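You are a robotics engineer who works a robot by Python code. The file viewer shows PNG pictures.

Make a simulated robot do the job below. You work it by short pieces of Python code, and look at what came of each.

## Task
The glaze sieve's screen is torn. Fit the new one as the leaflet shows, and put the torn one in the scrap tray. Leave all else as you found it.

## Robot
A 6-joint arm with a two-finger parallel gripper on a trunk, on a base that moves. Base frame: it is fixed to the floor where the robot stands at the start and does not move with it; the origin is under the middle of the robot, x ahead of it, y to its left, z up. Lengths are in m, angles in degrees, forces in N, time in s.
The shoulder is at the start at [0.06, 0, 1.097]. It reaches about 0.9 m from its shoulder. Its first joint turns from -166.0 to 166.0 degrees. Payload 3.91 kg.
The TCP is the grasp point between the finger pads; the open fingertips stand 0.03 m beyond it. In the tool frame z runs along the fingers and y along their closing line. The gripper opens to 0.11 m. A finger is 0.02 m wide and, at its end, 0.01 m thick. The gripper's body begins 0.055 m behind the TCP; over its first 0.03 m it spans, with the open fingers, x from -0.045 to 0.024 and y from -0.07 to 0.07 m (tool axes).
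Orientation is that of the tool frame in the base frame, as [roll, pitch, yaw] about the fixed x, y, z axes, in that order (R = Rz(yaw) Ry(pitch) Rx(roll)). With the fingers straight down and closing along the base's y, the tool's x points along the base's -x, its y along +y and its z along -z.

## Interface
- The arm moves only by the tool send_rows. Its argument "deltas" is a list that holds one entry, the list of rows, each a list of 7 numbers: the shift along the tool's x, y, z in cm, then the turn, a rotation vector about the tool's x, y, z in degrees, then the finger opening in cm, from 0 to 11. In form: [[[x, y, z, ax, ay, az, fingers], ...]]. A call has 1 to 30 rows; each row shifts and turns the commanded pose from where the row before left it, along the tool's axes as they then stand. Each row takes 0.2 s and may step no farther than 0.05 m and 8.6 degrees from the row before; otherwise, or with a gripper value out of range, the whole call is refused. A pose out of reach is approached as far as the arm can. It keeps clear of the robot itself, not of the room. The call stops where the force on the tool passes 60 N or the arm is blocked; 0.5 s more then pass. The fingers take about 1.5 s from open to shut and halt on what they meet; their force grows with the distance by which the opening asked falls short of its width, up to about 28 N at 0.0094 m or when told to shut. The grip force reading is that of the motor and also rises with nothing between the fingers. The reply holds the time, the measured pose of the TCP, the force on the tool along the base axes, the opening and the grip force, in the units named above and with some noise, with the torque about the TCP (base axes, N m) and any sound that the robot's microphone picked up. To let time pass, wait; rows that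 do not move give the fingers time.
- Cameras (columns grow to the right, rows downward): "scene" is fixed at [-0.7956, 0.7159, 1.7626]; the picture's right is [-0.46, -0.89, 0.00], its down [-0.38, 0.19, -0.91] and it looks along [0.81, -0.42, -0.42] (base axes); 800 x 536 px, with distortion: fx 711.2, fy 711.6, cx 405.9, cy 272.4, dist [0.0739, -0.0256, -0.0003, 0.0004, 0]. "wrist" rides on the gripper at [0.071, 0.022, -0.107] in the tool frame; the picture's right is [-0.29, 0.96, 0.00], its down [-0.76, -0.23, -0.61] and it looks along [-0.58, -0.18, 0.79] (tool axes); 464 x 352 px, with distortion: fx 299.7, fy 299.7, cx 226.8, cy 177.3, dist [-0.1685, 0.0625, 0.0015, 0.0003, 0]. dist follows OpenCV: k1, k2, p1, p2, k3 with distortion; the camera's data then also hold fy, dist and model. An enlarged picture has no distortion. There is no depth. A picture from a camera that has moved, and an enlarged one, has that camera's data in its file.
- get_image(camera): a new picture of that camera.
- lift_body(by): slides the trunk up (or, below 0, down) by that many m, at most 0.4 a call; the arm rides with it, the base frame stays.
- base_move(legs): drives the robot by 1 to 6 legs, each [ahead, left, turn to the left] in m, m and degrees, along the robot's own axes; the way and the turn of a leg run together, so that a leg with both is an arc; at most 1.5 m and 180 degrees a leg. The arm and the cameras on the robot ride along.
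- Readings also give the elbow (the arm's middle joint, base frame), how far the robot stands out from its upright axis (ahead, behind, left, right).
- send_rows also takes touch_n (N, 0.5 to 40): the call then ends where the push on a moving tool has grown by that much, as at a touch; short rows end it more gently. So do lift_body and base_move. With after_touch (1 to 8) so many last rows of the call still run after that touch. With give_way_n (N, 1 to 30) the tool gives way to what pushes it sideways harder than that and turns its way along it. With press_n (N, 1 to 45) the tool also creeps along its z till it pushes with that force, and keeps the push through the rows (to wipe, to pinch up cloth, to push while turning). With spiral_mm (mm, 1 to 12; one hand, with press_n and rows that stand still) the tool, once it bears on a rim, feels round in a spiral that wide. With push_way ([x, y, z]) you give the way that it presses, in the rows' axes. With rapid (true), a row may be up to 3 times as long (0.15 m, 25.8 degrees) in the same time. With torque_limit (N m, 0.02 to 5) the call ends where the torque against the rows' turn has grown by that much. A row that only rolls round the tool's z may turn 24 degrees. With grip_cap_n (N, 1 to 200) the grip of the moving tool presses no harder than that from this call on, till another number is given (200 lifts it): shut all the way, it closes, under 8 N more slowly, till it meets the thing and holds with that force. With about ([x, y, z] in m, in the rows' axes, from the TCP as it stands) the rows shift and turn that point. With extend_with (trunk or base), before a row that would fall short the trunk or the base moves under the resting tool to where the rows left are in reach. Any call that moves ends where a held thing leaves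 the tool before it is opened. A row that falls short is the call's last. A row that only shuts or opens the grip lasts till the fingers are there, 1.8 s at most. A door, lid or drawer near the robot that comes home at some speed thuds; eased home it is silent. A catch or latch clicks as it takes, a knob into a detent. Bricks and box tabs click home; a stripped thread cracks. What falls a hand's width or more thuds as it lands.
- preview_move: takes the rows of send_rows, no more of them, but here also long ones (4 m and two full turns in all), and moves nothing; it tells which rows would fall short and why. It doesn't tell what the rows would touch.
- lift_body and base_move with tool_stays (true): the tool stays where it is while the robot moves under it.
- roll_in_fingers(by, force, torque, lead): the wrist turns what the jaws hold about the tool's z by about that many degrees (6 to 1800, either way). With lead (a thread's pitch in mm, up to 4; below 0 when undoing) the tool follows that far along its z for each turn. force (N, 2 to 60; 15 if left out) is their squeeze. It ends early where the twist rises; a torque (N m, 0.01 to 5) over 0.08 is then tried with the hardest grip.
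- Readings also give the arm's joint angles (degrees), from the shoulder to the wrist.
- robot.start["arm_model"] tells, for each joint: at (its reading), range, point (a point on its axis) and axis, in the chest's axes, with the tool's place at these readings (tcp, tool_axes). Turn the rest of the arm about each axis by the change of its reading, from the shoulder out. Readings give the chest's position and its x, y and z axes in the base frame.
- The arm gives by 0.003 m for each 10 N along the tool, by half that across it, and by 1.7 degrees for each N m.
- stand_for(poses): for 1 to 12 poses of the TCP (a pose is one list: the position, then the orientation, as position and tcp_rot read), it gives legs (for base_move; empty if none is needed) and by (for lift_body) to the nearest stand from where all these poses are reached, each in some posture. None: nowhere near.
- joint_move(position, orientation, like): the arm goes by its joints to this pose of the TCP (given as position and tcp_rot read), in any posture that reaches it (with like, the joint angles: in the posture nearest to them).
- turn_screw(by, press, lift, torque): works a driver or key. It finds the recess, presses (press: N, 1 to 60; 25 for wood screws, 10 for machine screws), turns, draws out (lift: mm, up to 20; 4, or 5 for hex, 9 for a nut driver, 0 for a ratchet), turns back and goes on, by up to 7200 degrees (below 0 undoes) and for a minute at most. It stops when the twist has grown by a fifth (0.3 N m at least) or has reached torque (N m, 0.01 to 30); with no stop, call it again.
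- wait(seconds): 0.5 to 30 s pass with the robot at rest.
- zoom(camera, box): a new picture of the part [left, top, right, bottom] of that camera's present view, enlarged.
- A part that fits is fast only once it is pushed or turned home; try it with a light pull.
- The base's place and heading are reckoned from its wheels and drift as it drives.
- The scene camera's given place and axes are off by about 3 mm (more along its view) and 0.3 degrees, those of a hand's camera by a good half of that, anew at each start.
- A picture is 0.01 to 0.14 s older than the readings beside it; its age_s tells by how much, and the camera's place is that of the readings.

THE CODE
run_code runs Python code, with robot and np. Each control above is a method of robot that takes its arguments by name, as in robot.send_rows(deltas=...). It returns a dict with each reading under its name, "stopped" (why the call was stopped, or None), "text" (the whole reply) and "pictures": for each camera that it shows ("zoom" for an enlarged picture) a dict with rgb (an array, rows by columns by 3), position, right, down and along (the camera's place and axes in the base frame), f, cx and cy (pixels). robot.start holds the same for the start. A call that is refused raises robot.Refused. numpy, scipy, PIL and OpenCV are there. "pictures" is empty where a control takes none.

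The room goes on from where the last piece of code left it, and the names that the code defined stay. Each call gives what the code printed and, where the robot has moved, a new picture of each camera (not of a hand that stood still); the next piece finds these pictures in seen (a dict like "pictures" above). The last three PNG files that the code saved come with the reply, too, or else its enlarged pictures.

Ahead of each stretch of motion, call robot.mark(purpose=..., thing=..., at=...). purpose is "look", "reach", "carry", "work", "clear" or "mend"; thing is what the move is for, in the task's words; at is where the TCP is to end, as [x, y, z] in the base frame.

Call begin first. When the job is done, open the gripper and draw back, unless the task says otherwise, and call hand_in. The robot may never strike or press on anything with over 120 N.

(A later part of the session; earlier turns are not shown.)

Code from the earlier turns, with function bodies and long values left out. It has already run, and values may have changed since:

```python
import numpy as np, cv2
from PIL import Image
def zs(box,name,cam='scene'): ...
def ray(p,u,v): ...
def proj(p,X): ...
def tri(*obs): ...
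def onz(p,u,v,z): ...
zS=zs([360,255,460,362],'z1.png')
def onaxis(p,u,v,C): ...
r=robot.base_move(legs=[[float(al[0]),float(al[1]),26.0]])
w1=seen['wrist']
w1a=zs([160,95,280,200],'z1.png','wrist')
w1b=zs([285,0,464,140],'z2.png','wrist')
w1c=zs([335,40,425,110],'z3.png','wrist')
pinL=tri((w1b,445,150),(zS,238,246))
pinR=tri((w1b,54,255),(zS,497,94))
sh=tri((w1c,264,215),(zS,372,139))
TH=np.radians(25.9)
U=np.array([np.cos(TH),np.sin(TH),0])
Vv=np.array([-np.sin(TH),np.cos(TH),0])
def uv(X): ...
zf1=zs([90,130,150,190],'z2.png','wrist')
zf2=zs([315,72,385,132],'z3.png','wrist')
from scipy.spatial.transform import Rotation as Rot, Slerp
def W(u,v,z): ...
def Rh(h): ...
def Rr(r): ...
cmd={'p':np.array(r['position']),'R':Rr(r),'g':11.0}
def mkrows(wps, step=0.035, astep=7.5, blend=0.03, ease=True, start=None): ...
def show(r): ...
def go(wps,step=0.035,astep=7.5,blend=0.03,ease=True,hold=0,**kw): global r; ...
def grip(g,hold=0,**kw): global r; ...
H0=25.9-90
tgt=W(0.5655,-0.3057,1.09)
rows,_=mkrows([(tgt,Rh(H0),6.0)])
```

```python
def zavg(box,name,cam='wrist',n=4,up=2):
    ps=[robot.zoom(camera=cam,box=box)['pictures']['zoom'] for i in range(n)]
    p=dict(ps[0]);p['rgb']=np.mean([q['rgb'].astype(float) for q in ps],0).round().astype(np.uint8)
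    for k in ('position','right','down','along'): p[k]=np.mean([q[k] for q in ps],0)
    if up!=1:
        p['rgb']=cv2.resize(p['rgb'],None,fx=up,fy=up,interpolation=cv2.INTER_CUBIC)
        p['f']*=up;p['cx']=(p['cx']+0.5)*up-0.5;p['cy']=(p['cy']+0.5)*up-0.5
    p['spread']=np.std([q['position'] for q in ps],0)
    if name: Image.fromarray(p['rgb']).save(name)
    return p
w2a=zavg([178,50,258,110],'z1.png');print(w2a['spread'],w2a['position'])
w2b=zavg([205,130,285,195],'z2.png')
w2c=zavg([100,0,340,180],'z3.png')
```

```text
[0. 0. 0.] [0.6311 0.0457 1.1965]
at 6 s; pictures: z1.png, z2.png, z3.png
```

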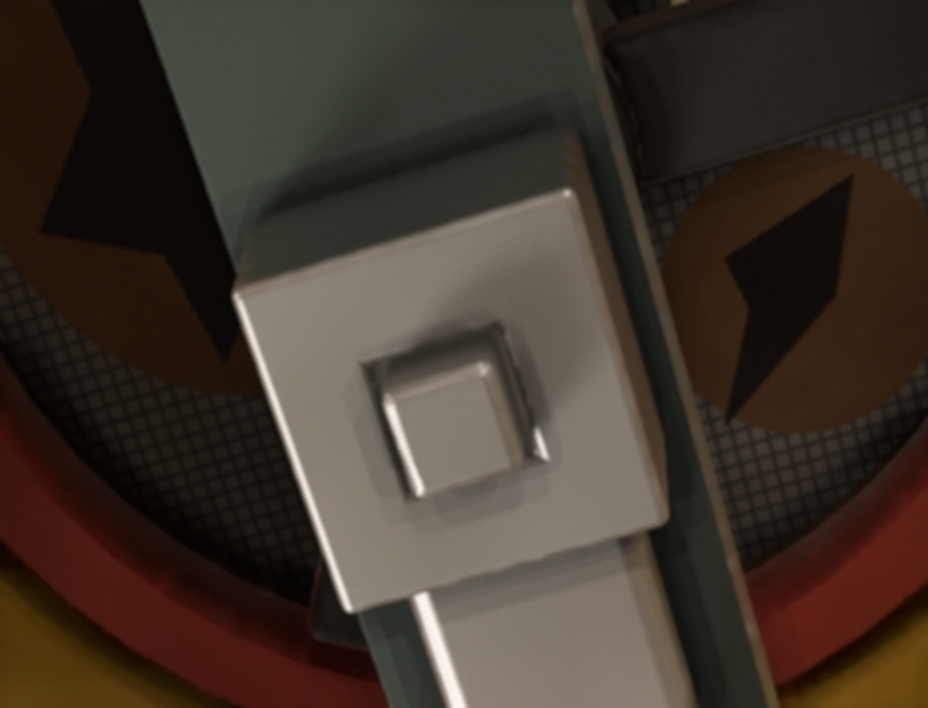

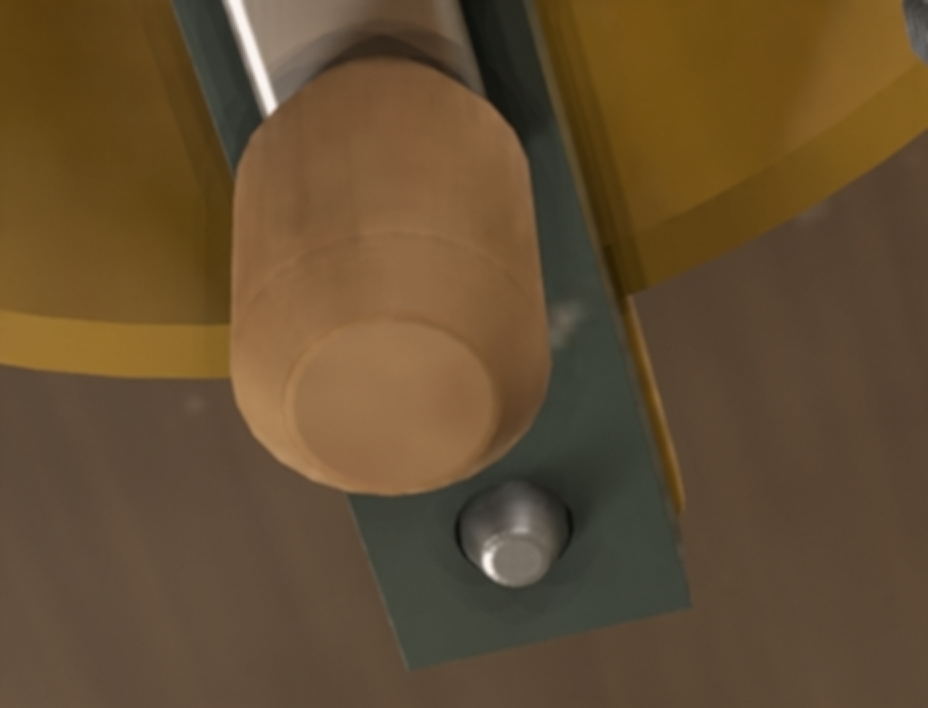

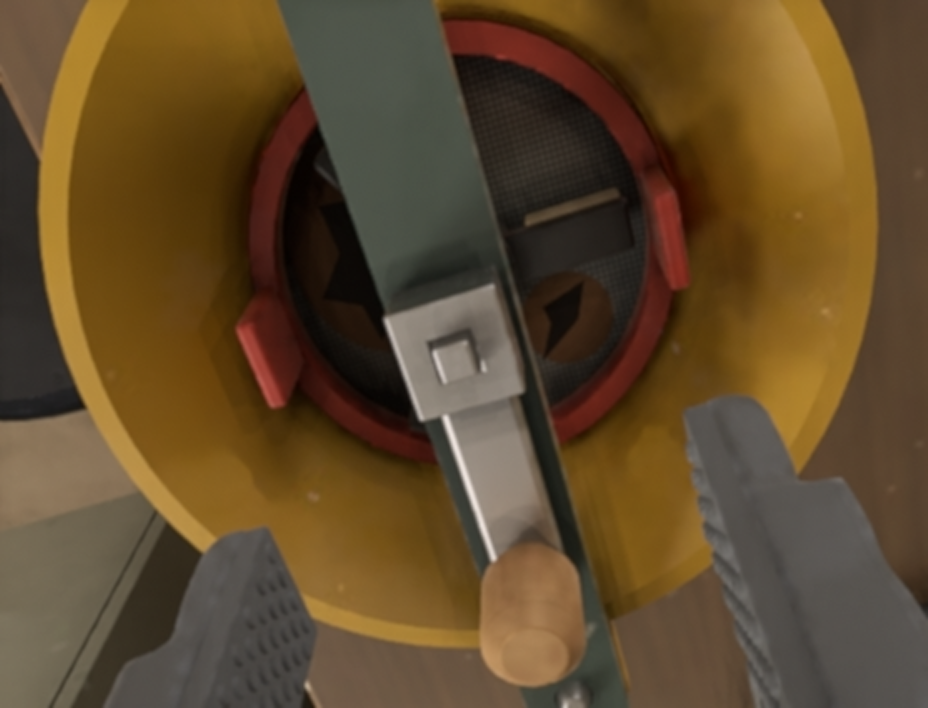

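```python
for n,a,b in [('c--+',(233,293),(304,158)),('c++',(572,187),(300,238)),('c+-',(669,522),(214,262)),('c--',(347,614),(215,178)),('shaft',(452,435),(264,215))]:
    X,e=tri((w2a,*a),(w1c,*b));print(n,uv(X),np.round(e,4))
X,e=tri((w2b,516,562),(w1b,54,255));print('pinR',uv(X),e)
X,e=tri((w2b,408,671),(w1b,27,231));print('bridge end --',uv(X),e)
X,e=tri((w2b,692,607),(w1b,31,279));print('bridge end +-',uv(X),e)
# finger corner check
def toolcam(p,rr):
    q=dict(p);Rm=Rr(rr);q['position']=Rm.T@(p['position']-np.array(rr['position']))
    for k in ('right','down','along'):q[k]=Rm.T@p[k]
    return q
q=toolcam(w2c,r);print({k:q[k] for k in ('position','right','down','along')})
print(proj(q,np.array([[0.01,-0.03,0.03],[-0.01,-0.03,0.03],[0.01,0.03,0.03],[-0.01,0.03,0.03]])))
w2f1=zavg([125,120,195,175],'z1.png');w2f2=zavg([265,85,335,140],'z2.png')
zG=zavg([350,170,450,290],'z3.png','scene',n=1,up=1)
```

```text
c--+ [ 0.5459 -0.2971  0.9757] [0.0013 0.0013]
c++ [ 0.5693 -0.297   0.9761] [0.0013 0.0013]
c+- [ 0.5693 -0.3206  0.976 ] [0.0016 0.0016]
c-- [ 0.5452 -0.3206  0.9746] [0.001 0.001]
shaft [ 0.5574 -0.309   0.9799] [0.0014 0.0014]
pinR [ 0.5561 -0.4166  0.9639] [0.0012627999954862078, 0.001262799995486016]
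bridge end -- [ 0.5407 -0.4301  0.9578] [0.0004020688980177385, 0.0004020688980176556]
bridge end +- [ 0.5701 -0.4316  0.958 ] [0.0015630108826553098, 0.0015630108826553593]
{'position': array([ 0.0715,  0.0207, -0.1063]), 'right': array([-0.2909,  0.9567,  0.0011]), 'down': array([-0.76  , -0.2303, -0.6077]), 'along': array([-0.5812, -0.1777,  0.7941])}
[[280.0768 524.2439]
 [332.6716 634.5605]
 [693.5712 408.1534]
 [718.587  534.874 ]]
at 6 s; pictures: z1.png, z2.png, z3.png
```

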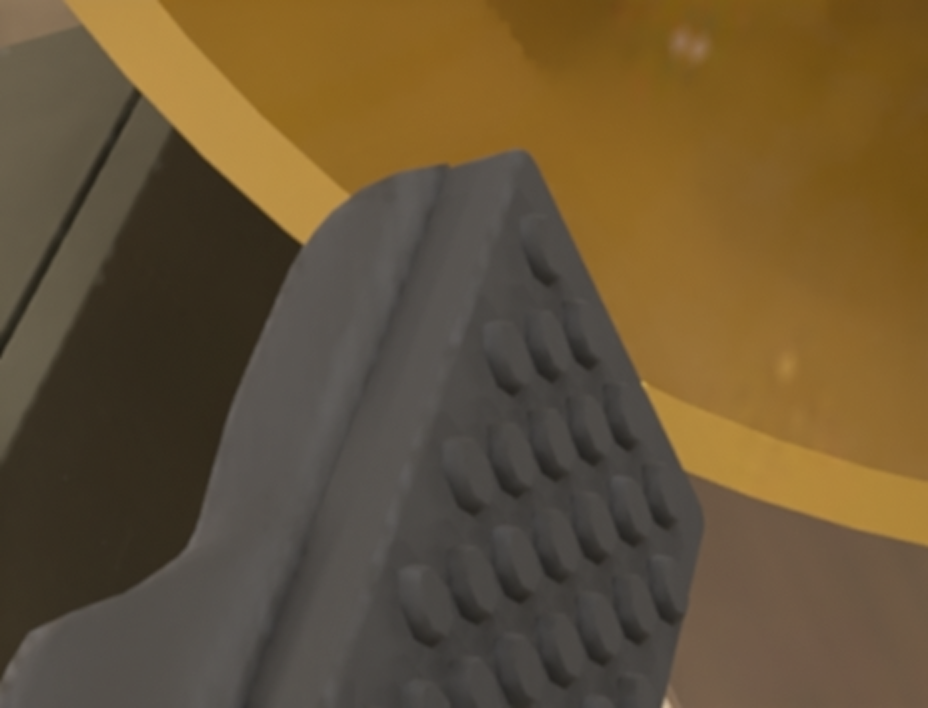

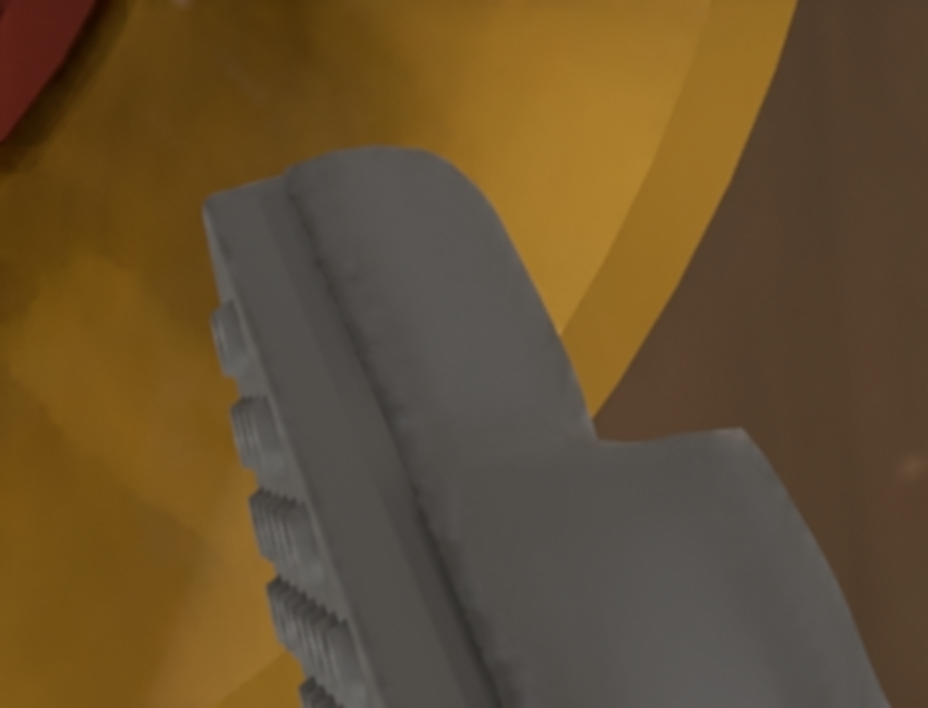

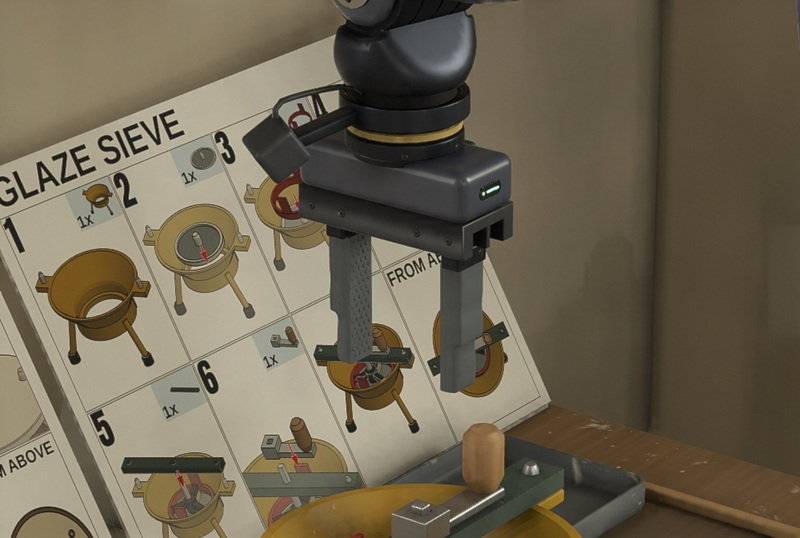

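```python
from scipy.optimize import least_squares
rr=robot.get_image(camera='wrist');print(rr.keys());print(rr['text'])
print({k:v for k,v in rr['pictures']['wrist'].items() if k!='rgb'})
st=robot.start;q=toolcam(st['pictures']['wrist'],st);print({k:q[k] for k in ('position','right','down','along')})
# nominal camera in tool frame
camP=np.array([0.071,0.022,-0.107])
al_=np.array([-0.5808,-0.1768,0.7946]);al_/=np.linalg.norm(al_)
ri_=np.cross([0,0,1],al_)*-1;ri_/=np.linalg.norm(ri_);do_=np.cross(al_,ri_);print(ri_,do_,al_)
camR=np.stack([ri_,do_,al_],1)
def toolpose(p):
    Rc=np.stack([p['right'],p['down'],p['along']],1);Rt=Rc@camR.T;return np.array(p['position'])-Rt@camP,Rt
for p in (st['pictures']['wrist'],w1,w2a):
    t,Rt=toolpose(p);print(t,uv(t),Rot.from_matrix(Rt).as_euler('xyz',degrees=True))
def intool(p,dp=np.zeros(3),dr=np.zeros(3)):
    q=dict(p);Rc=Rot.from_rotvec(dr).as_matrix()@camR;q['position']=camP+dp;q['right'],q['down'],q['along']=Rc.T;return q
fobs=[(zf1,0.11,-1,1,253,80),(zf1,0.11,-1,-1,349,242),(w2f1,0.06,-1,1,526,148),(w2f1,0.06,-1,-1,706,515),(zf2,0.11,1,1,111,98),(zf2,0.11,1,-1,129,302),(w2f2,0.06,1,1,200,199)]
def fres(x):
    o=[]
    for p,g,sy,sx,a,b in fobs:
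        o+=list((proj(intool(p,x[:3]),np.array([sx*x[4],sy*(g/2+x[3]),0.03]))[0]-[a,b])/p['f']*150)
    return o
s_=least_squares(fres,[0,0,0,0,0.01]);print(s_.x*1000,np.round(s_.fun,2))
```

```text
dict_keys(['stopped', 'text', 'taken', 'pictures'])
taken
{'position': array([0.6311, 0.0457, 1.1965]), 'right': array([ 0.9882,  0.1528, -0.0033]), 'down': array([ 0.1235, -0.7852,  0.6068]), 'along': array([ 0.0901, -0.6001, -0.7948]), 'f': 299.7, 'cx': 226.8, 'cy': 177.3, 'fy': 299.7, 'dist': array([-0.1685,  0.0625,  0.0015,  0.0003,  0.    ]), 'model': 'radial', 'age_s': 0.028}
{'position': array([ 0.0712,  0.0214, -0.1077]), 'right': array([-0.2899,  0.957 ,  0.0013]), 'down': array([-0.762 , -0.23  , -0.6055]), 'along': array([-0.5792, -0.1765,  0.7959])}
[-0.2912  0.9567 -0.    ] [-0.7602 -0.2314 -0.6071] [-0.5808 -0.1768  0.7946]
[ 0.3464 -0.2888  1.2382] [ 0.1854 -0.4111  1.2382] [-179.9642   -0.0359 -179.9218]
[ 0.623  -0.25    1.2378] [ 0.4512 -0.4971  1.2378] [-179.9678    0.0017 -154.0292]
[ 0.6417 -0.0278  1.0895] [ 0.5651 -0.3053  1.0895] [-179.8236   -0.0763  115.721 ]
[ 0.9776  0.518  -0.9926  0.5946  9.8891] [-0.01  0.25  0.16  0.34  0.01  0.1   0.19  0.59 -0.13 -0.18 -0.16 -0.89
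 -0.01 -0.08]
at 6 s; pictures: none, as the robot has not moved
```

```python
dP=s_.x[:3].copy()
def cc(p):
    q=dict(p);t,Rt=toolpose(p);q['position']=np.array(p['position'])+Rt@dP;return q
pts=[]
for n,a,b in [('c--+',(233,293),(304,158)),('c++',(572,187),(300,238)),('c+-',(669,522),(214,262)),('c--',(347,614),(215,178)),('shaft',(452,435),(264,215))]:
    X,e=tri((cc(w2a),*a),(cc(w1c),*b));print(n,uv(X),np.round(e,4),uv(onz(cc(w2a),*a,0.975)))
X,e=tri((cc(w2b),516,562),(cc(w1b),54,255));print('pinR',uv(X),e)
X,e=tri((cc(w2b),408,671),(cc(w1b),27,231));print('bridge end --',uv(X),e)
X,e=tri((cc(w2b),692,607),(cc(w1b),31,279));print('bridge end +-',uv(X),e)
for z in (0.955,0.957,0.959):
  print(z,'edges',[uv(onz(cc(w2c),a,b,z))[:2] for a,b in [(278,0),(433,0)]],[uv(onz(cc(w2b),a,b,z))[:2] for a,b in [(408,671),(692,607)]])
print('pinL',uv(onz(cc(w1b),445,150,0.964)),'pinR',uv(onz(cc(w1b),54,255,0.964)))
```

```text
c--+ [ 0.5458 -0.2962  0.9754] [0.0009 0.0009] [ 0.5451 -0.2957  0.975 ]
c++ [ 0.5694 -0.2961  0.9757] [0.0009 0.0009] [ 0.5687 -0.2957  0.975 ]
c+- [ 0.5694 -0.3198  0.9758] [0.0011 0.0011] [ 0.5685 -0.3194  0.975 ]
c-- [ 0.5451 -0.3198  0.9744] [0.0005 0.0005] [ 0.5448 -0.3192  0.975 ]
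shaft [ 0.5574 -0.3082  0.9796] [0.0009 0.0009] [ 0.556  -0.3091  0.975 ]
pinR [ 0.556  -0.4162  0.9638] [0.0007798252404474332, 0.0007798252404476748]
bridge end -- [ 0.5406 -0.4297  0.9576] [0.0008880723619833016, 0.0008880723619830388]
bridge end +- [ 0.5701 -0.4312  0.9579] [0.0010745042657909043, 0.0010745042657909051]
0.955 edges [array([ 0.5429, -0.2385]), array([ 0.5713, -0.2472])] [array([ 0.5407, -0.4325]), array([ 0.5691, -0.4327])]
0.957 edges [array([ 0.5433, -0.2385]), array([ 0.5714, -0.2471])] [array([ 0.5411, -0.4309]), array([ 0.5692, -0.4311])]
0.959 edges [array([ 0.5437, -0.2384]), array([ 0.5716, -0.247 ])] [array([ 0.5415, -0.4292]), array([ 0.5694, -0.4294])]
pinL [ 0.5588 -0.2019  0.964 ] pinR [ 0.5567 -0.4166  0.964 ]
at 6 s; pictures: none, as the robot has not moved
```

```python
HS=H0-0.6
CU,CV=0.5570,-0.3078
def pose_now():
    p=robot.get_image(camera='wrist')['pictures']['wrist'];t,Rt=toolpose(p)
    e=Rot.from_matrix(Rt).as_euler('xyz',degrees=True);return t,Rt,e
def pn():
    t,Rt,e=pose_now();z=Rt[:,2];print('pose',uv(t),'tilt u,v deg',np.degrees([z@U,z@Vv]).round(2),'heading',round(e[2]-180,2),'tip',uv(t+0.03*z));return t,Rt
robot.mark(purpose='reach',thing="glaze sieve's crank",at=W(CU,CV,0.9905).tolist())
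go([(W(CU,CV,1.018),Rh(HS),4.5)]);pn()
w3a=cc(zavg([180,75,280,150],'z1.png'))
w3b=cc(zavg([120,20,340,200],'z2.png'))
```

```text
t 7.2 uvz [ 0.5583 -0.308   1.0173] rot [-179.7, 0.0, 115.1] F [1.0, -0.5, 0.8] M [-0.03, 0.01, -0.01] gap 0.0449 gf 0.1 stop None | cmd [ 0.557  -0.3078  1.018 ]
    ["joints allow a turn about the tool's z of: [90.0, -250.0]"]
pose [ 0.5583 -0.3093  1.0171] tilt u,v deg [-0.34 -0.06] heading -64.68 tip [ 0.5581 -0.3094  0.9871]
at 7 s; pictures: scene, wrist, z1.png, z2.png
```

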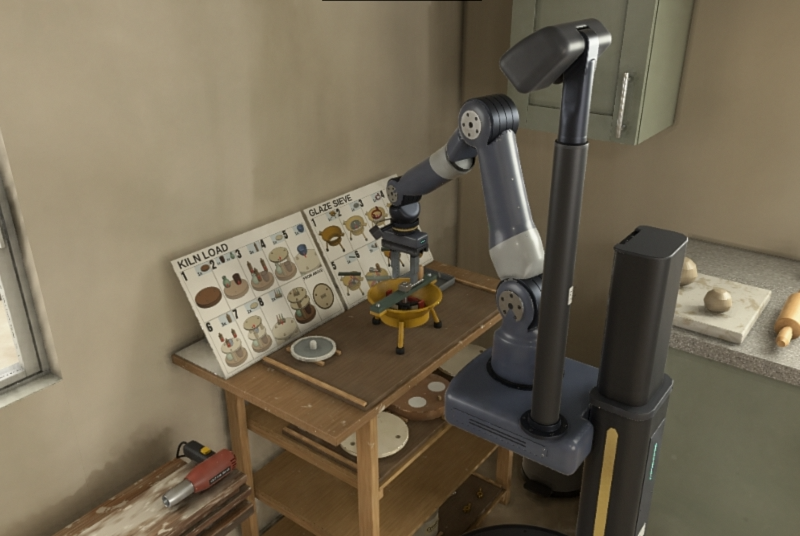

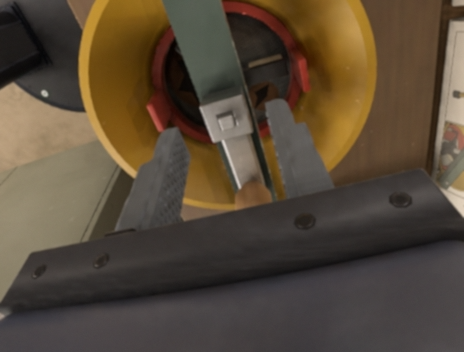

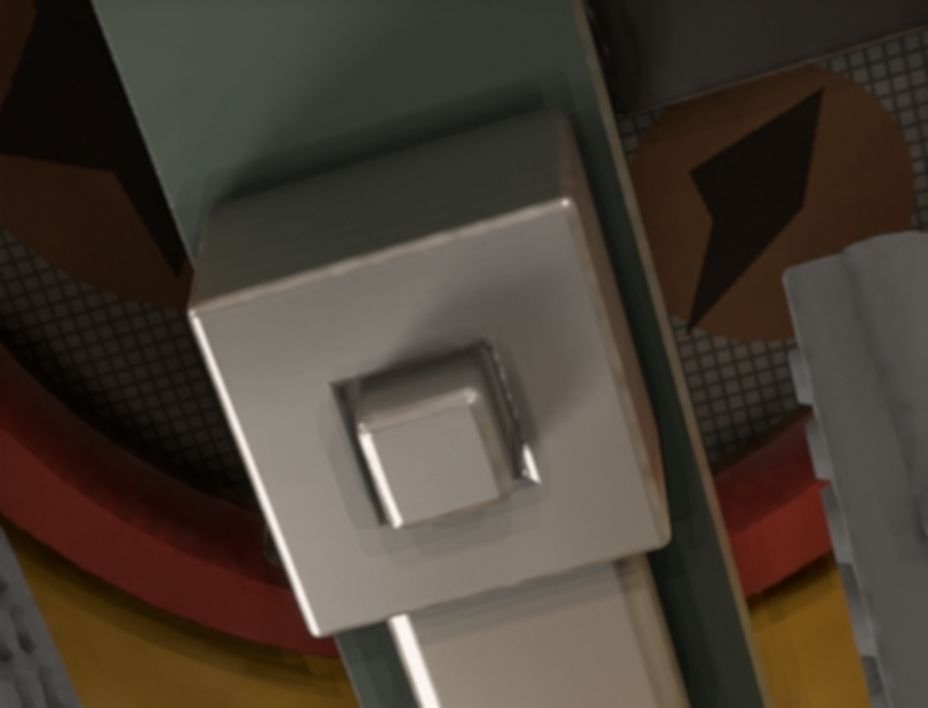

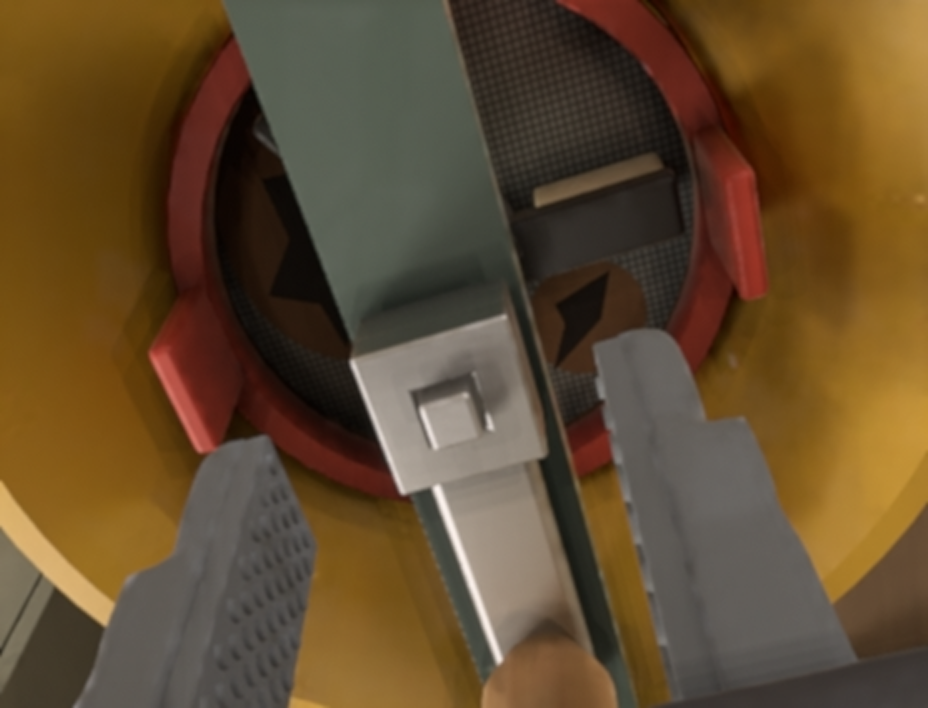

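```python
w2a_,w1c_=cc(w2a),cc(w1c)
for n,a,b,c in [('c-+',(233,293),(304,158),(189,313)),('c++',(572,187),(300,238),(571,198)),('c+-',(669,522),(214,262),(672,545)),('c--',(347,614),(215,178),(313,639)),('shaft',(452,435),(264,215),(434,464))]:
    X,e=tri((w2a_,*a),(w1c_,*b),(w3a,*c));print(n,uv(X),np.round(e,4),uv(onz(w3a,*c,0.975)))
Ht=[uv(onz(w3a,*c,0.975)) for c in [(189,313),(571,198),(672,545),(313,639)]]
print(np.mean(Ht,0),[np.linalg.norm(Ht[i]-Ht[i-1]) for i in range(4)])
X0=onz(w3a,571,198,0.975);print('hub bottom',uv(onaxis(w3a,563,110,X0)))
print('hole',[uv(onz(w3a,*c,0.975)) for c in [(331,383),(493,339),(541,482),(381,524)]])
print('shaft',[uv(onz(w3a,*c,0.979)) for c in [(357,422),(478,388),(511,495),(391,529)]])
```

```text
c-+ [ 0.5464 -0.2965  0.9753] [0.0015 0.0003 0.0012] [ 0.5473 -0.2973  0.975 ]
c++ [ 0.5699 -0.2963  0.9758] [0.0014 0.0004 0.001 ] [ 0.5707 -0.2972  0.975 ]
c+- [ 0.5699 -0.32    0.9757] [0.0016 0.0007 0.0009] [ 0.5706 -0.3208  0.975 ]
c-- [ 0.5457 -0.3201  0.9744] [0.0012 0.0001 0.0013] [ 0.547  -0.3205  0.975 ]
shaft [ 0.5579 -0.3083  0.9795] [0.0015 0.0004 0.0011] [ 0.5581 -0.311   0.975 ]
[ 0.5589 -0.3089  0.975 ] [np.float64(0.02327396457850415), np.float64(0.02345026850237333), np.float64(0.023576347116258056), np.float64(0.023653309856587236)]
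hub bottom [ 0.5707 -0.2972  0.9611]
hole [array([ 0.5538, -0.304 ,  0.975 ]), array([ 0.5639, -0.3042,  0.975 ]), array([ 0.564 , -0.3141,  0.975 ]), array([ 0.5537, -0.314 ,  0.975 ])]
shaft [array([ 0.5553, -0.3051,  0.979 ]), array([ 0.5627, -0.3051,  0.979 ]), array([ 0.5626, -0.3124,  0.979 ]), array([ 0.555 , -0.3124,  0.979 ])]
at 7 s; pictures: none, as the robot has not moved
```

```python
CU,CV=0.5577,-0.3075
go([(W(CU,CV,0.992),Rh(HS),3.4)],step=0.012,touch_n=6)
grip(0.0,hold=2);pn()
w4a=cc(zavg([180,95,280,170],'z1.png'))
zG=zavg([375,240,445,310],'z2.png','scene',n=1,up=1)
```

```text
t 9.5 uvz [ 0.559  -0.3075  0.9904] rot [-179.9, 0.2, 115.2] F [0.9, -0.2, 0.0] M [0.03, -0.01, 0.0] gap 0.0347 gf 0.0 stop None | cmd [ 0.5577 -0.3075  0.992 ]
    ["joints allow a turn about the tool's z of: [90.0, -250.0]"]
t 10.4 uvz [ 0.5589 -0.308   0.9901] rot [-179.9, 0.2, 115.3] F [0.1, 0.2, 0.5] M [-0.01, -0.03, 0.04] gap 0.0235 gf 27.8 stop None | cmd [ 0.5577 -0.3075  0.992 ]
    ['mean force: [0.26, 0.0, 0.15]', "joints allow a turn about the tool's z of: [90.0, -250.0]"]
pose [ 0.5573 -0.308   0.9913] tilt u,v deg [-0.06 -0.15] heading -64.76 tip [ 0.5572 -0.308   0.9613]
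at 10 s; pictures: scene, wrist, z1.png, z2.png
```

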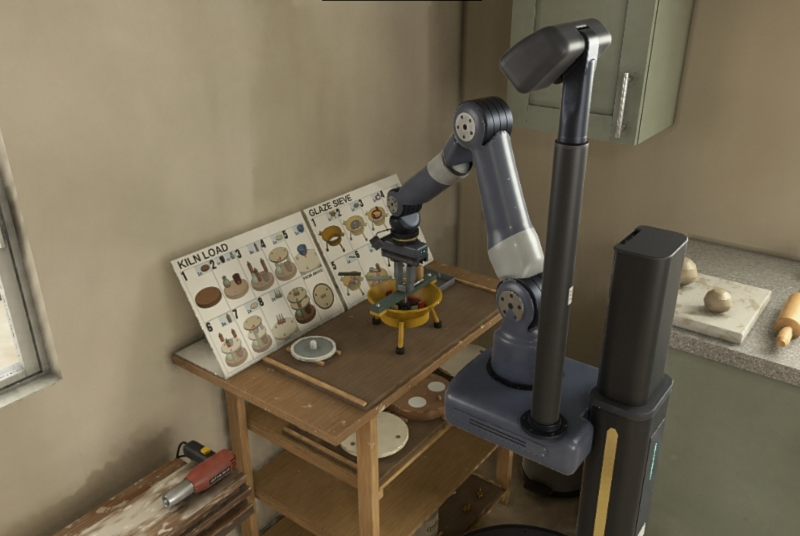

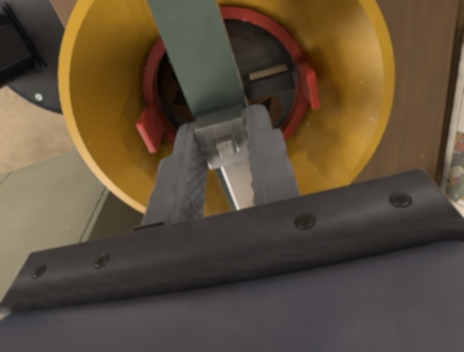

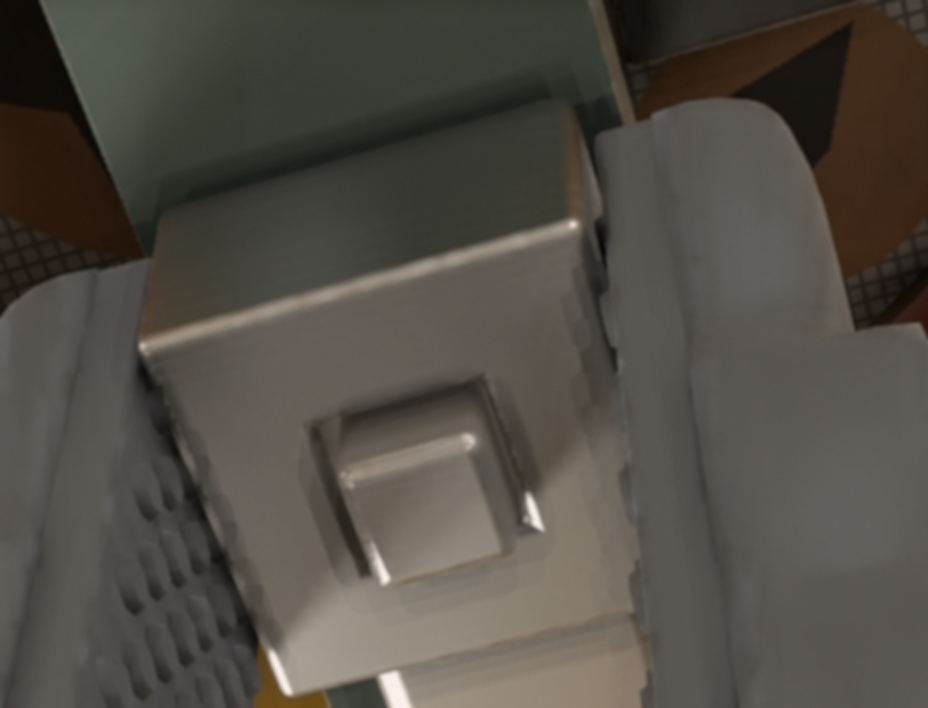

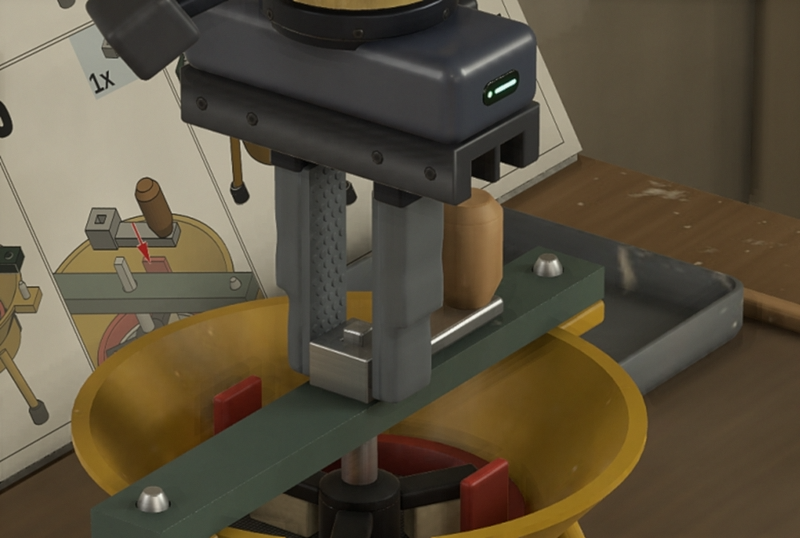

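```python
# correct the scene camera against wrist-measured points
kp=[(W(CU,CV,0.9795),(372,139)),(W(CU-0.0012,CV-0.108,0.9638),(497,94)),(W(CU+0.0012,CV+0.108,0.9638),(238,246))]
def sc(p,x):
    q=dict(p);Rm=Rot.from_rotvec(x[:3]).as_matrix()
    for k in ('right','down','along'):q[k]=Rm@np.array(p[k])
    q['position']=np.array(p['position'])+x[3:6];return q
def sres(x):
    q=sc(zS,x);return np.r_[np.concatenate([proj(q,X)[0]-np.array(a) for X,a in kp]),x[:3]/0.01,x[3:6]/0.006]
sx=least_squares(sres,np.zeros(6));print(sx.x,sx.fun[:6]);SX=sx.x
zS_=sc(zS,SX)
for z in (0.826,0.83,0.834):
    F=np.array([onz(zS_,350,490,z),onz(zS_,539,358,z),onz(zS_,230,340,z)]);print(z,uv(F.mean(0)),[uv(f)[:2] for f in F])
def ortho(p,z,u0=0.38,u1=0.86,v0=0.14,v1=-0.80,res=0.001,grid=0.05):
    us=np.arange(u1,u0,-res);vs=np.arange(v0,v1,-res);VV,UU=np.meshgrid(vs,us)
    X=UU[...,None]*U+VV[...,None]*Vv+np.array([0,0,z]);px=proj(p,X.reshape(-1,3)).reshape(*UU.shape,2).astype(np.float32)
    im=cv2.remap(p['rgb'],px[...,0],px[...,1],cv2.INTER_LINEAR).copy()
    if grid:
      for u in np.arange(np.ceil(u0/grid)*grid,u1,grid):
        y=int(round((u1-u)/res));cv2.line(im,(0,y),(im.shape[1],y),(0,255,255),1);cv2.putText(im,'%.2f'%u,(2,y-2),0,0.35,(255,255,255))
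      for v in np.arange(np.ceil(v1/grid)*grid,v0,grid):
        x=int(round((v0-v)/res));cv2.line(im,(x,0),(x,im.shape[0]),(0,255,255),1);cv2.putText(im,'%.2f'%v,(x+2,10),0,0.35,(255,255,255))
    return im
zfull=sc(zavg([240,240,520,440],None,'scene',n=1,up=1),SX)
Image.fromarray(ortho(zfull,0.83)).save('z1.png');Image.fromarray(ortho(cc(w1),0.83)).save('z2.png')
```

```text
[ 0.0006  0.0008 -0.0067 -0.0013  0.0001  0.0002] [ 0.7311 -0.233  -0.2241  0.077  -0.4891  0.1576]
0.826 [ 0.5643 -0.3164  0.826 ] [array([ 0.5166, -0.2326]), array([ 0.5157, -0.3994]), array([ 0.6605, -0.3173])]
0.83 [ 0.5601 -0.3108  0.83  ] [array([ 0.5126, -0.2273]), array([ 0.5118, -0.3935]), array([ 0.6559, -0.3117])]
0.834 [ 0.556  -0.3052  0.834 ] [array([ 0.5087, -0.2221]), array([ 0.5079, -0.3875]), array([ 0.6514, -0.3061])]
at 10 s; pictures: z1.png, z2.png
```

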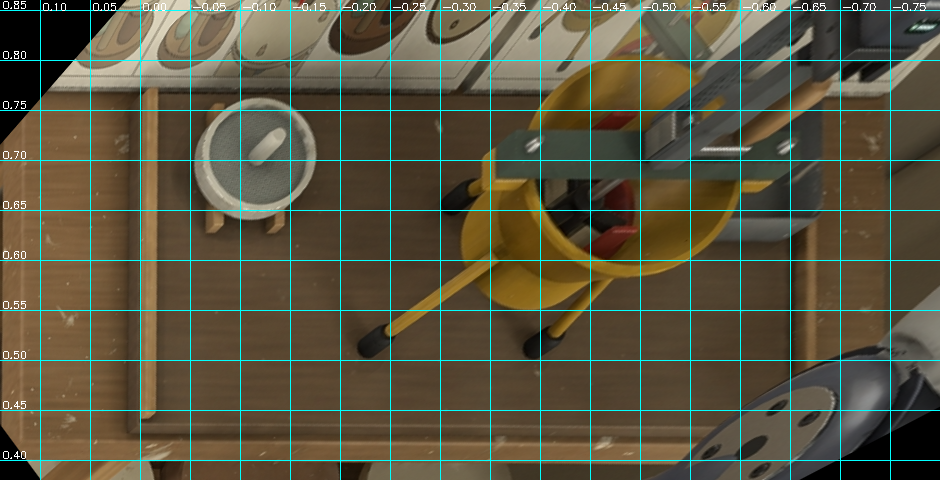

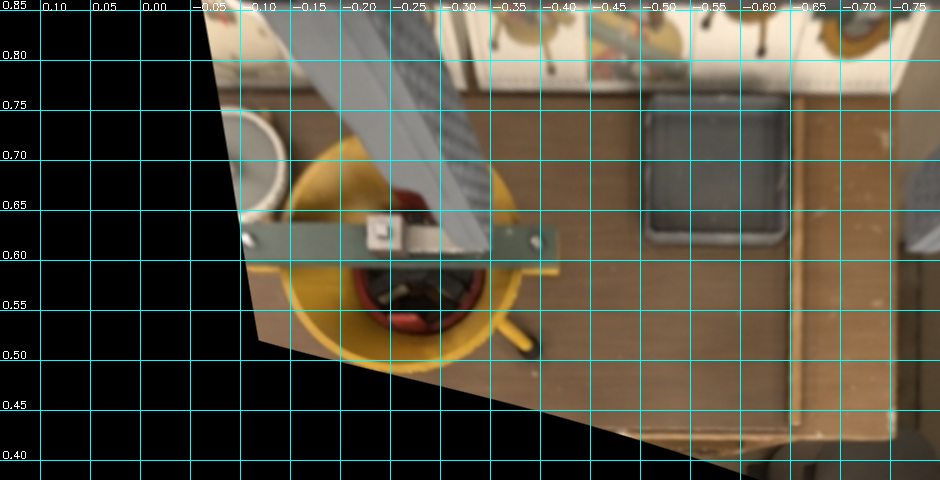

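```python
crank_on=dict(p=cmd['p'].copy(),R=cmd['R'].copy())
CRK=(0.548,-0.555)
robot.mark(purpose='carry',thing="glaze sieve's crank",at=W(*CRK,0.862).tolist())
go([(W(CU,CV,1.022),Rh(HS),0)],step=0.012,touch_n=8);pn()
w5a=cc(zavg([180,80,280,170],'z1.png'))
zG=zavg([375,240,445,310],'z2.png','scene',n=1,up=1)
```

```text
t 12.1 uvz [ 0.5572 -0.309   1.0204] rot [-179.9, 0.1, 115.2] F [-0.4, 0.7, -1.3] M [0.05, 0.03, -0.04] gap 0.0235 gf 27.6 stop None | cmd [ 0.5577 -0.3075  1.022 ]
    ["joints allow a turn about the tool's z of: [90.0, -250.0]"]
pose [ 0.558 -0.309  1.022] tilt u,v deg [ 0.05 -0.09] heading -64.7 tip [ 0.558 -0.309  0.992]
at 12 s; pictures: scene, wrist, z1.png, z2.png
```

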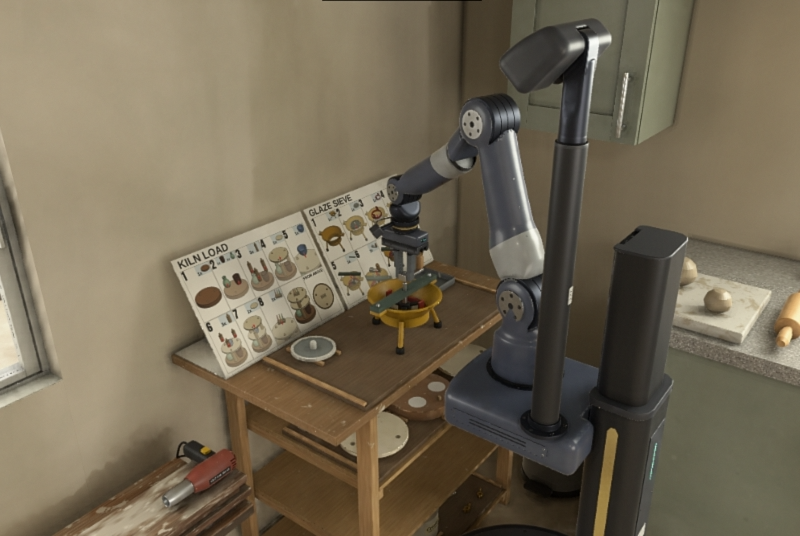

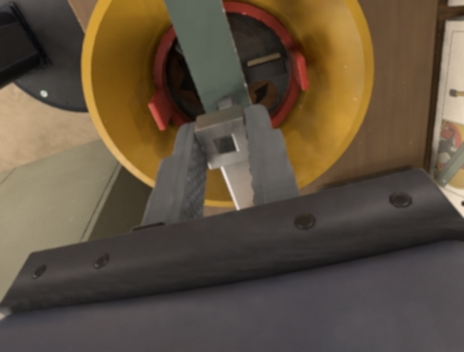

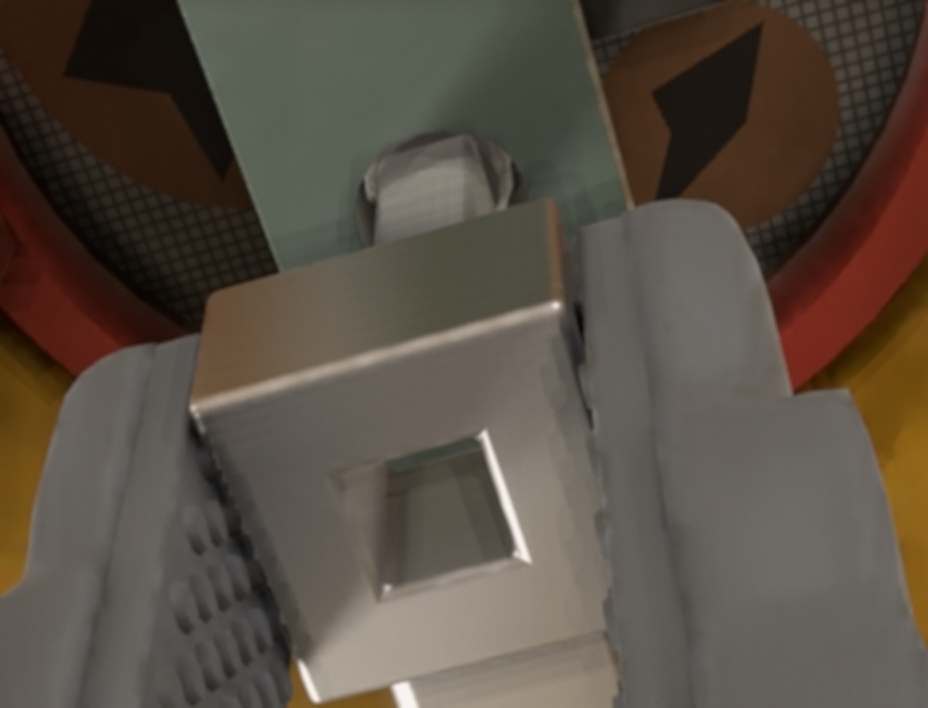

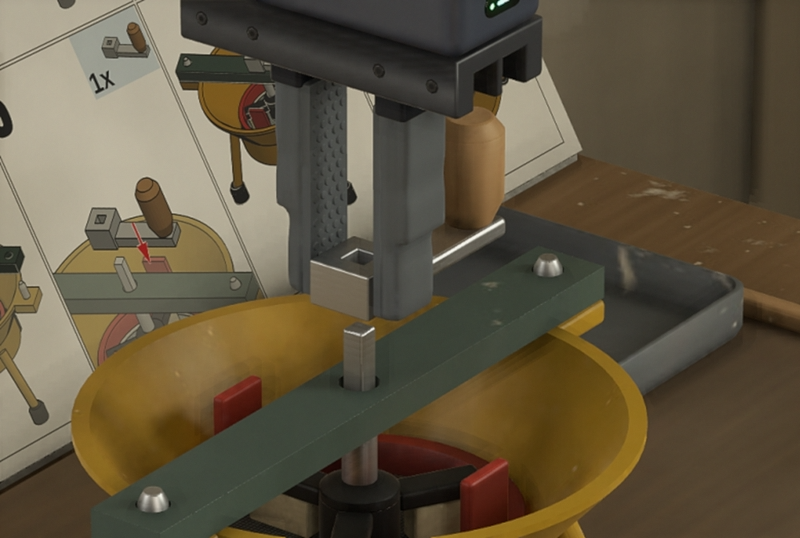

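```python
go([(W(CRK[0],CRK[1],1.03),Rh(HS),0),(W(CRK[0],CRK[1],0.873),Rh(HS),0)],blend=0.07)
go([(W(CRK[0],CRK[1],0.852),Rh(HS),0)],step=0.003,ease=False,touch_n=3);pn()
w6a=cc(zavg([150,70,310,190],'z1.png'))
```

```text
t 14.0 uvz [ 0.5504 -0.5002  1.0266] rot [-180.0, -0.2, 115.3] F [-0.3, -0.3, -0.4] M [0.04, 0.02, 0.0] gap 0.0 gf 22.0 stop stopped in row 8: the held thing left the tool; the commanded pose is now the measured one | cmd [ 0.5504 -0.5002  1.0266]
    ["joints allow a turn about the tool's z of: [110.0, -220.0]", 'heard: thud', 'stopped in row 8: the held thing left the tool; the commanded pose is now the measured one']
Traceback (most recent call last):
  File "code24", line 3, in <module>
    go([(W(CRK[0],CRK[1],0.852),Rh(HS),0)],step=0.003,ease=False,touch_n=3);pn()
    ~~^^^^^^^^^^^^^^^^^^^^^^^^^^^^^^^^^^^^^^^^^^^^^^^^^^^^^^^^^^^^^^^^^^^^^
  File "code14", line 48, in go
    assert len(rows)<=30,len(rows)
           ^^^^^^^^^^^^^
AssertionError: 62
at 14 s; pictures: scene, wrist
```

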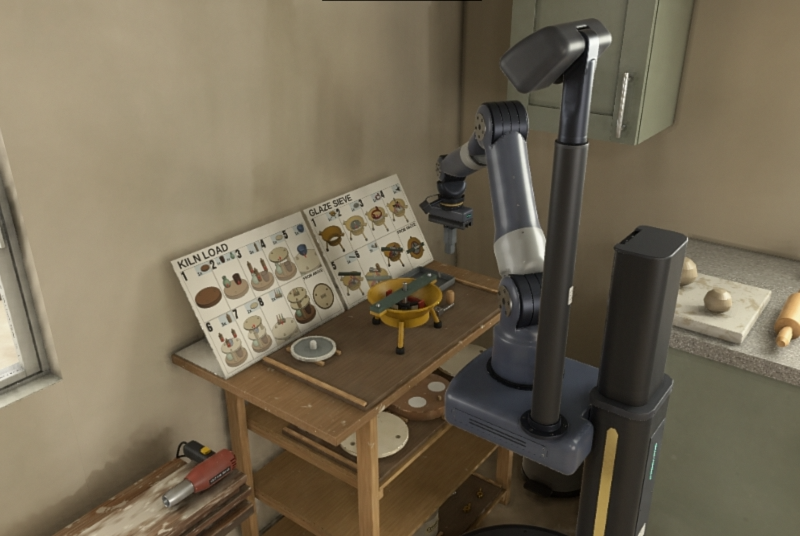

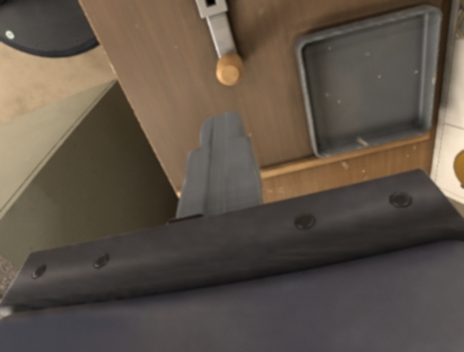

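```python
zG=zavg([360,250,480,360],'z2.png','scene',n=1,up=1)
w6a=cc(zavg([165,0,285,95],'z1.png'))
rows,poses=mkrows([(W(CRK[0],CRK[1],1.03),Rh(HS),0),(W(CRK[0],CRK[1],0.873),Rh(HS),0)],blend=0.07,start=dict(p=W(CU,CV,1.022),R=Rh(HS),g=0))
for a in rows:print(a)
# crank pose in the tool before and after the lift
for p,pts in ((w4a,[(138,348),(578,220),(285,698),(160,212),(565,97)]),(w5a,[(190,409),(560,300),(312,704),(209,294),(555,198)])):
    q=intool(p,dP);o=[]
    for (a,b),y in zip(pts,(-0.012,0.012,-0.012,-0.012,0.012)):
        oo,d=ray(q,a,b);o.append((oo+d*(y-oo[1])/d[1])*1000)
    print(np.round(o,1).tolist())
    print(np.round([onz(q,a,b,0.016)*1000 for a,b in pts[:3]],1).tolist())
```

```text
[-1.4886, -0.0427, -0.0481, 0.0, 0.0, 0.0, 0.0]
[-3.3079, -0.095, -0.1069, 0.0, 0.0, 0.0, 0.0]
[-3.3079, -0.095, -0.1069, 0.0, 0.0, 0.0, 0.0]
[-3.3079, -0.095, -0.1069, 0.0, 0.0, 0.0, 0.0]
[-3.3079, -0.095, -0.1069, 0.0, 0.0, 0.0, 0.0]
[-3.308, -0.095, -0.1043, 0.0, 0.0, 0.0, 0.0]
[-3.2516, -0.0933, 0.5004, 0.0, 0.0, 0.0, 0.0]
[-2.5072, -0.072, 2.0651, 0.0, 0.0, 0.0, 0.0]
[-0.9276, -0.0266, 3.1482, 0.0, 0.0, 0.0, 0.0]
[-0.0441, -0.0013, 3.3098, 0.0, 0.0, 0.0, 0.0]
[0.0, 0.0, 3.311, 0.0, 0.0, 0.0, 0.0]
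[0.0, 0.0, 2.3177, 0.0, 0.0, 0.0, 0.0]
[0.0, 0.0, 0.8278, 0.0, 0.0, 0.0, 0.0]
[[11.2, -12.0, 17.2], [13.6, 12.0, 12.8], [-12.3, -12.0, 17.4], [11.4, -12.0, 32.5], [14.1, 12.0, 26.3]]
[[11.7, -11.7, 16.0], [12.1, 11.7, 16.0], [-11.3, -11.6, 16.0]]
[[11.1, -12.0, 17.4], [13.6, 12.0, 13.2], [-12.1, -12.0, 17.2], [11.3, -12.0, 32.9], [11.9, 12.0, 31.1]]
[[11.8, -11.6, 16.0], [12.2, 11.8, 16.0], [-11.3, -11.7, 16.0]]
at 14 s; pictures: z2.png, z1.png
```

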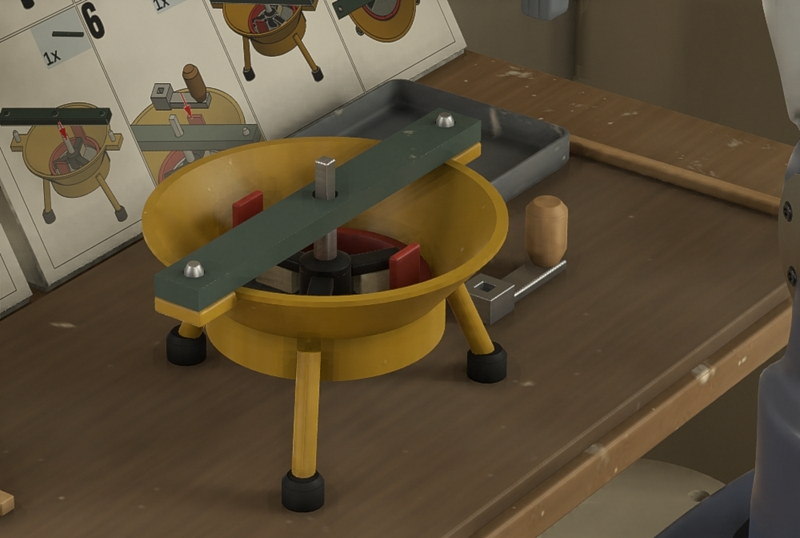

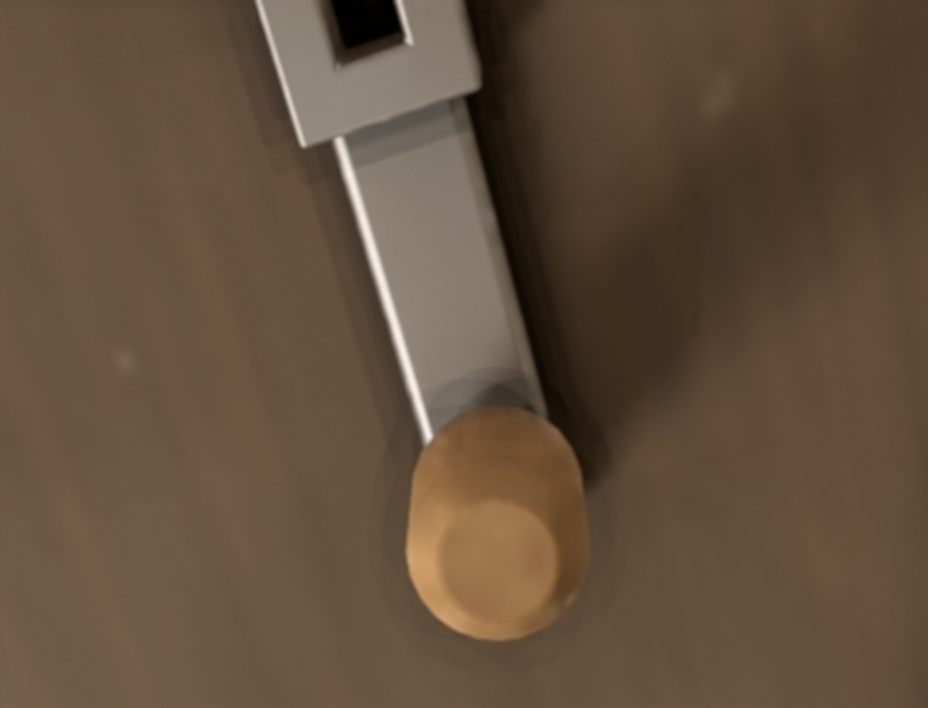

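```python
zG_=sc(zG,SX)
print('hub corner -- ',tri((w6a,301,148),(zG_,515,283)))
for z in (0.843,0.846):
    print(z,[uv(onz(w6a,a,b,z)) for a,b in [(301,148),(482,90),(337,68),(413,45)]])
X,e=tri((w6a,497,560),(zG_,546,201));print('handle top',uv(X),e)
print('scene hub hole',uv(onz(zG_,486,287,0.844)))
zS2=zs([360,255,460,362],'z1.png')
d=np.abs(zS2['rgb'].astype(int)-zS['rgb'].astype(int)).sum(2);Image.fromarray(np.clip(d*2,0,255).astype(np.uint8)).save('z2.png')
w6b=cc(zavg([285,0,464,170],'z3.png'))
```

```text
hub corner --  (array([ 0.6852, -0.1793,  0.8482]), [0.00012272703751751006, 0.00012272703751749304])
0.843 [array([ 0.5374, -0.4612,  0.843 ]), array([ 0.5615, -0.462 ,  0.843 ]), array([ 0.5448, -0.4543,  0.843 ]), array([ 0.5548, -0.4548,  0.843 ])]
0.846 [array([ 0.5377, -0.4609,  0.846 ]), array([ 0.5617, -0.4617,  0.846 ]), array([ 0.5451, -0.454 ,  0.846 ]), array([ 0.5549, -0.4545,  0.846 ])]
handle top [ 0.5492 -0.5082  0.8773] [0.0002640721057135456, 0.0002640721057136826]
scene hub hole [ 0.553  -0.4535  0.844 ]
at 14 s; pictures: z1.png, z2.png, z3.png
```

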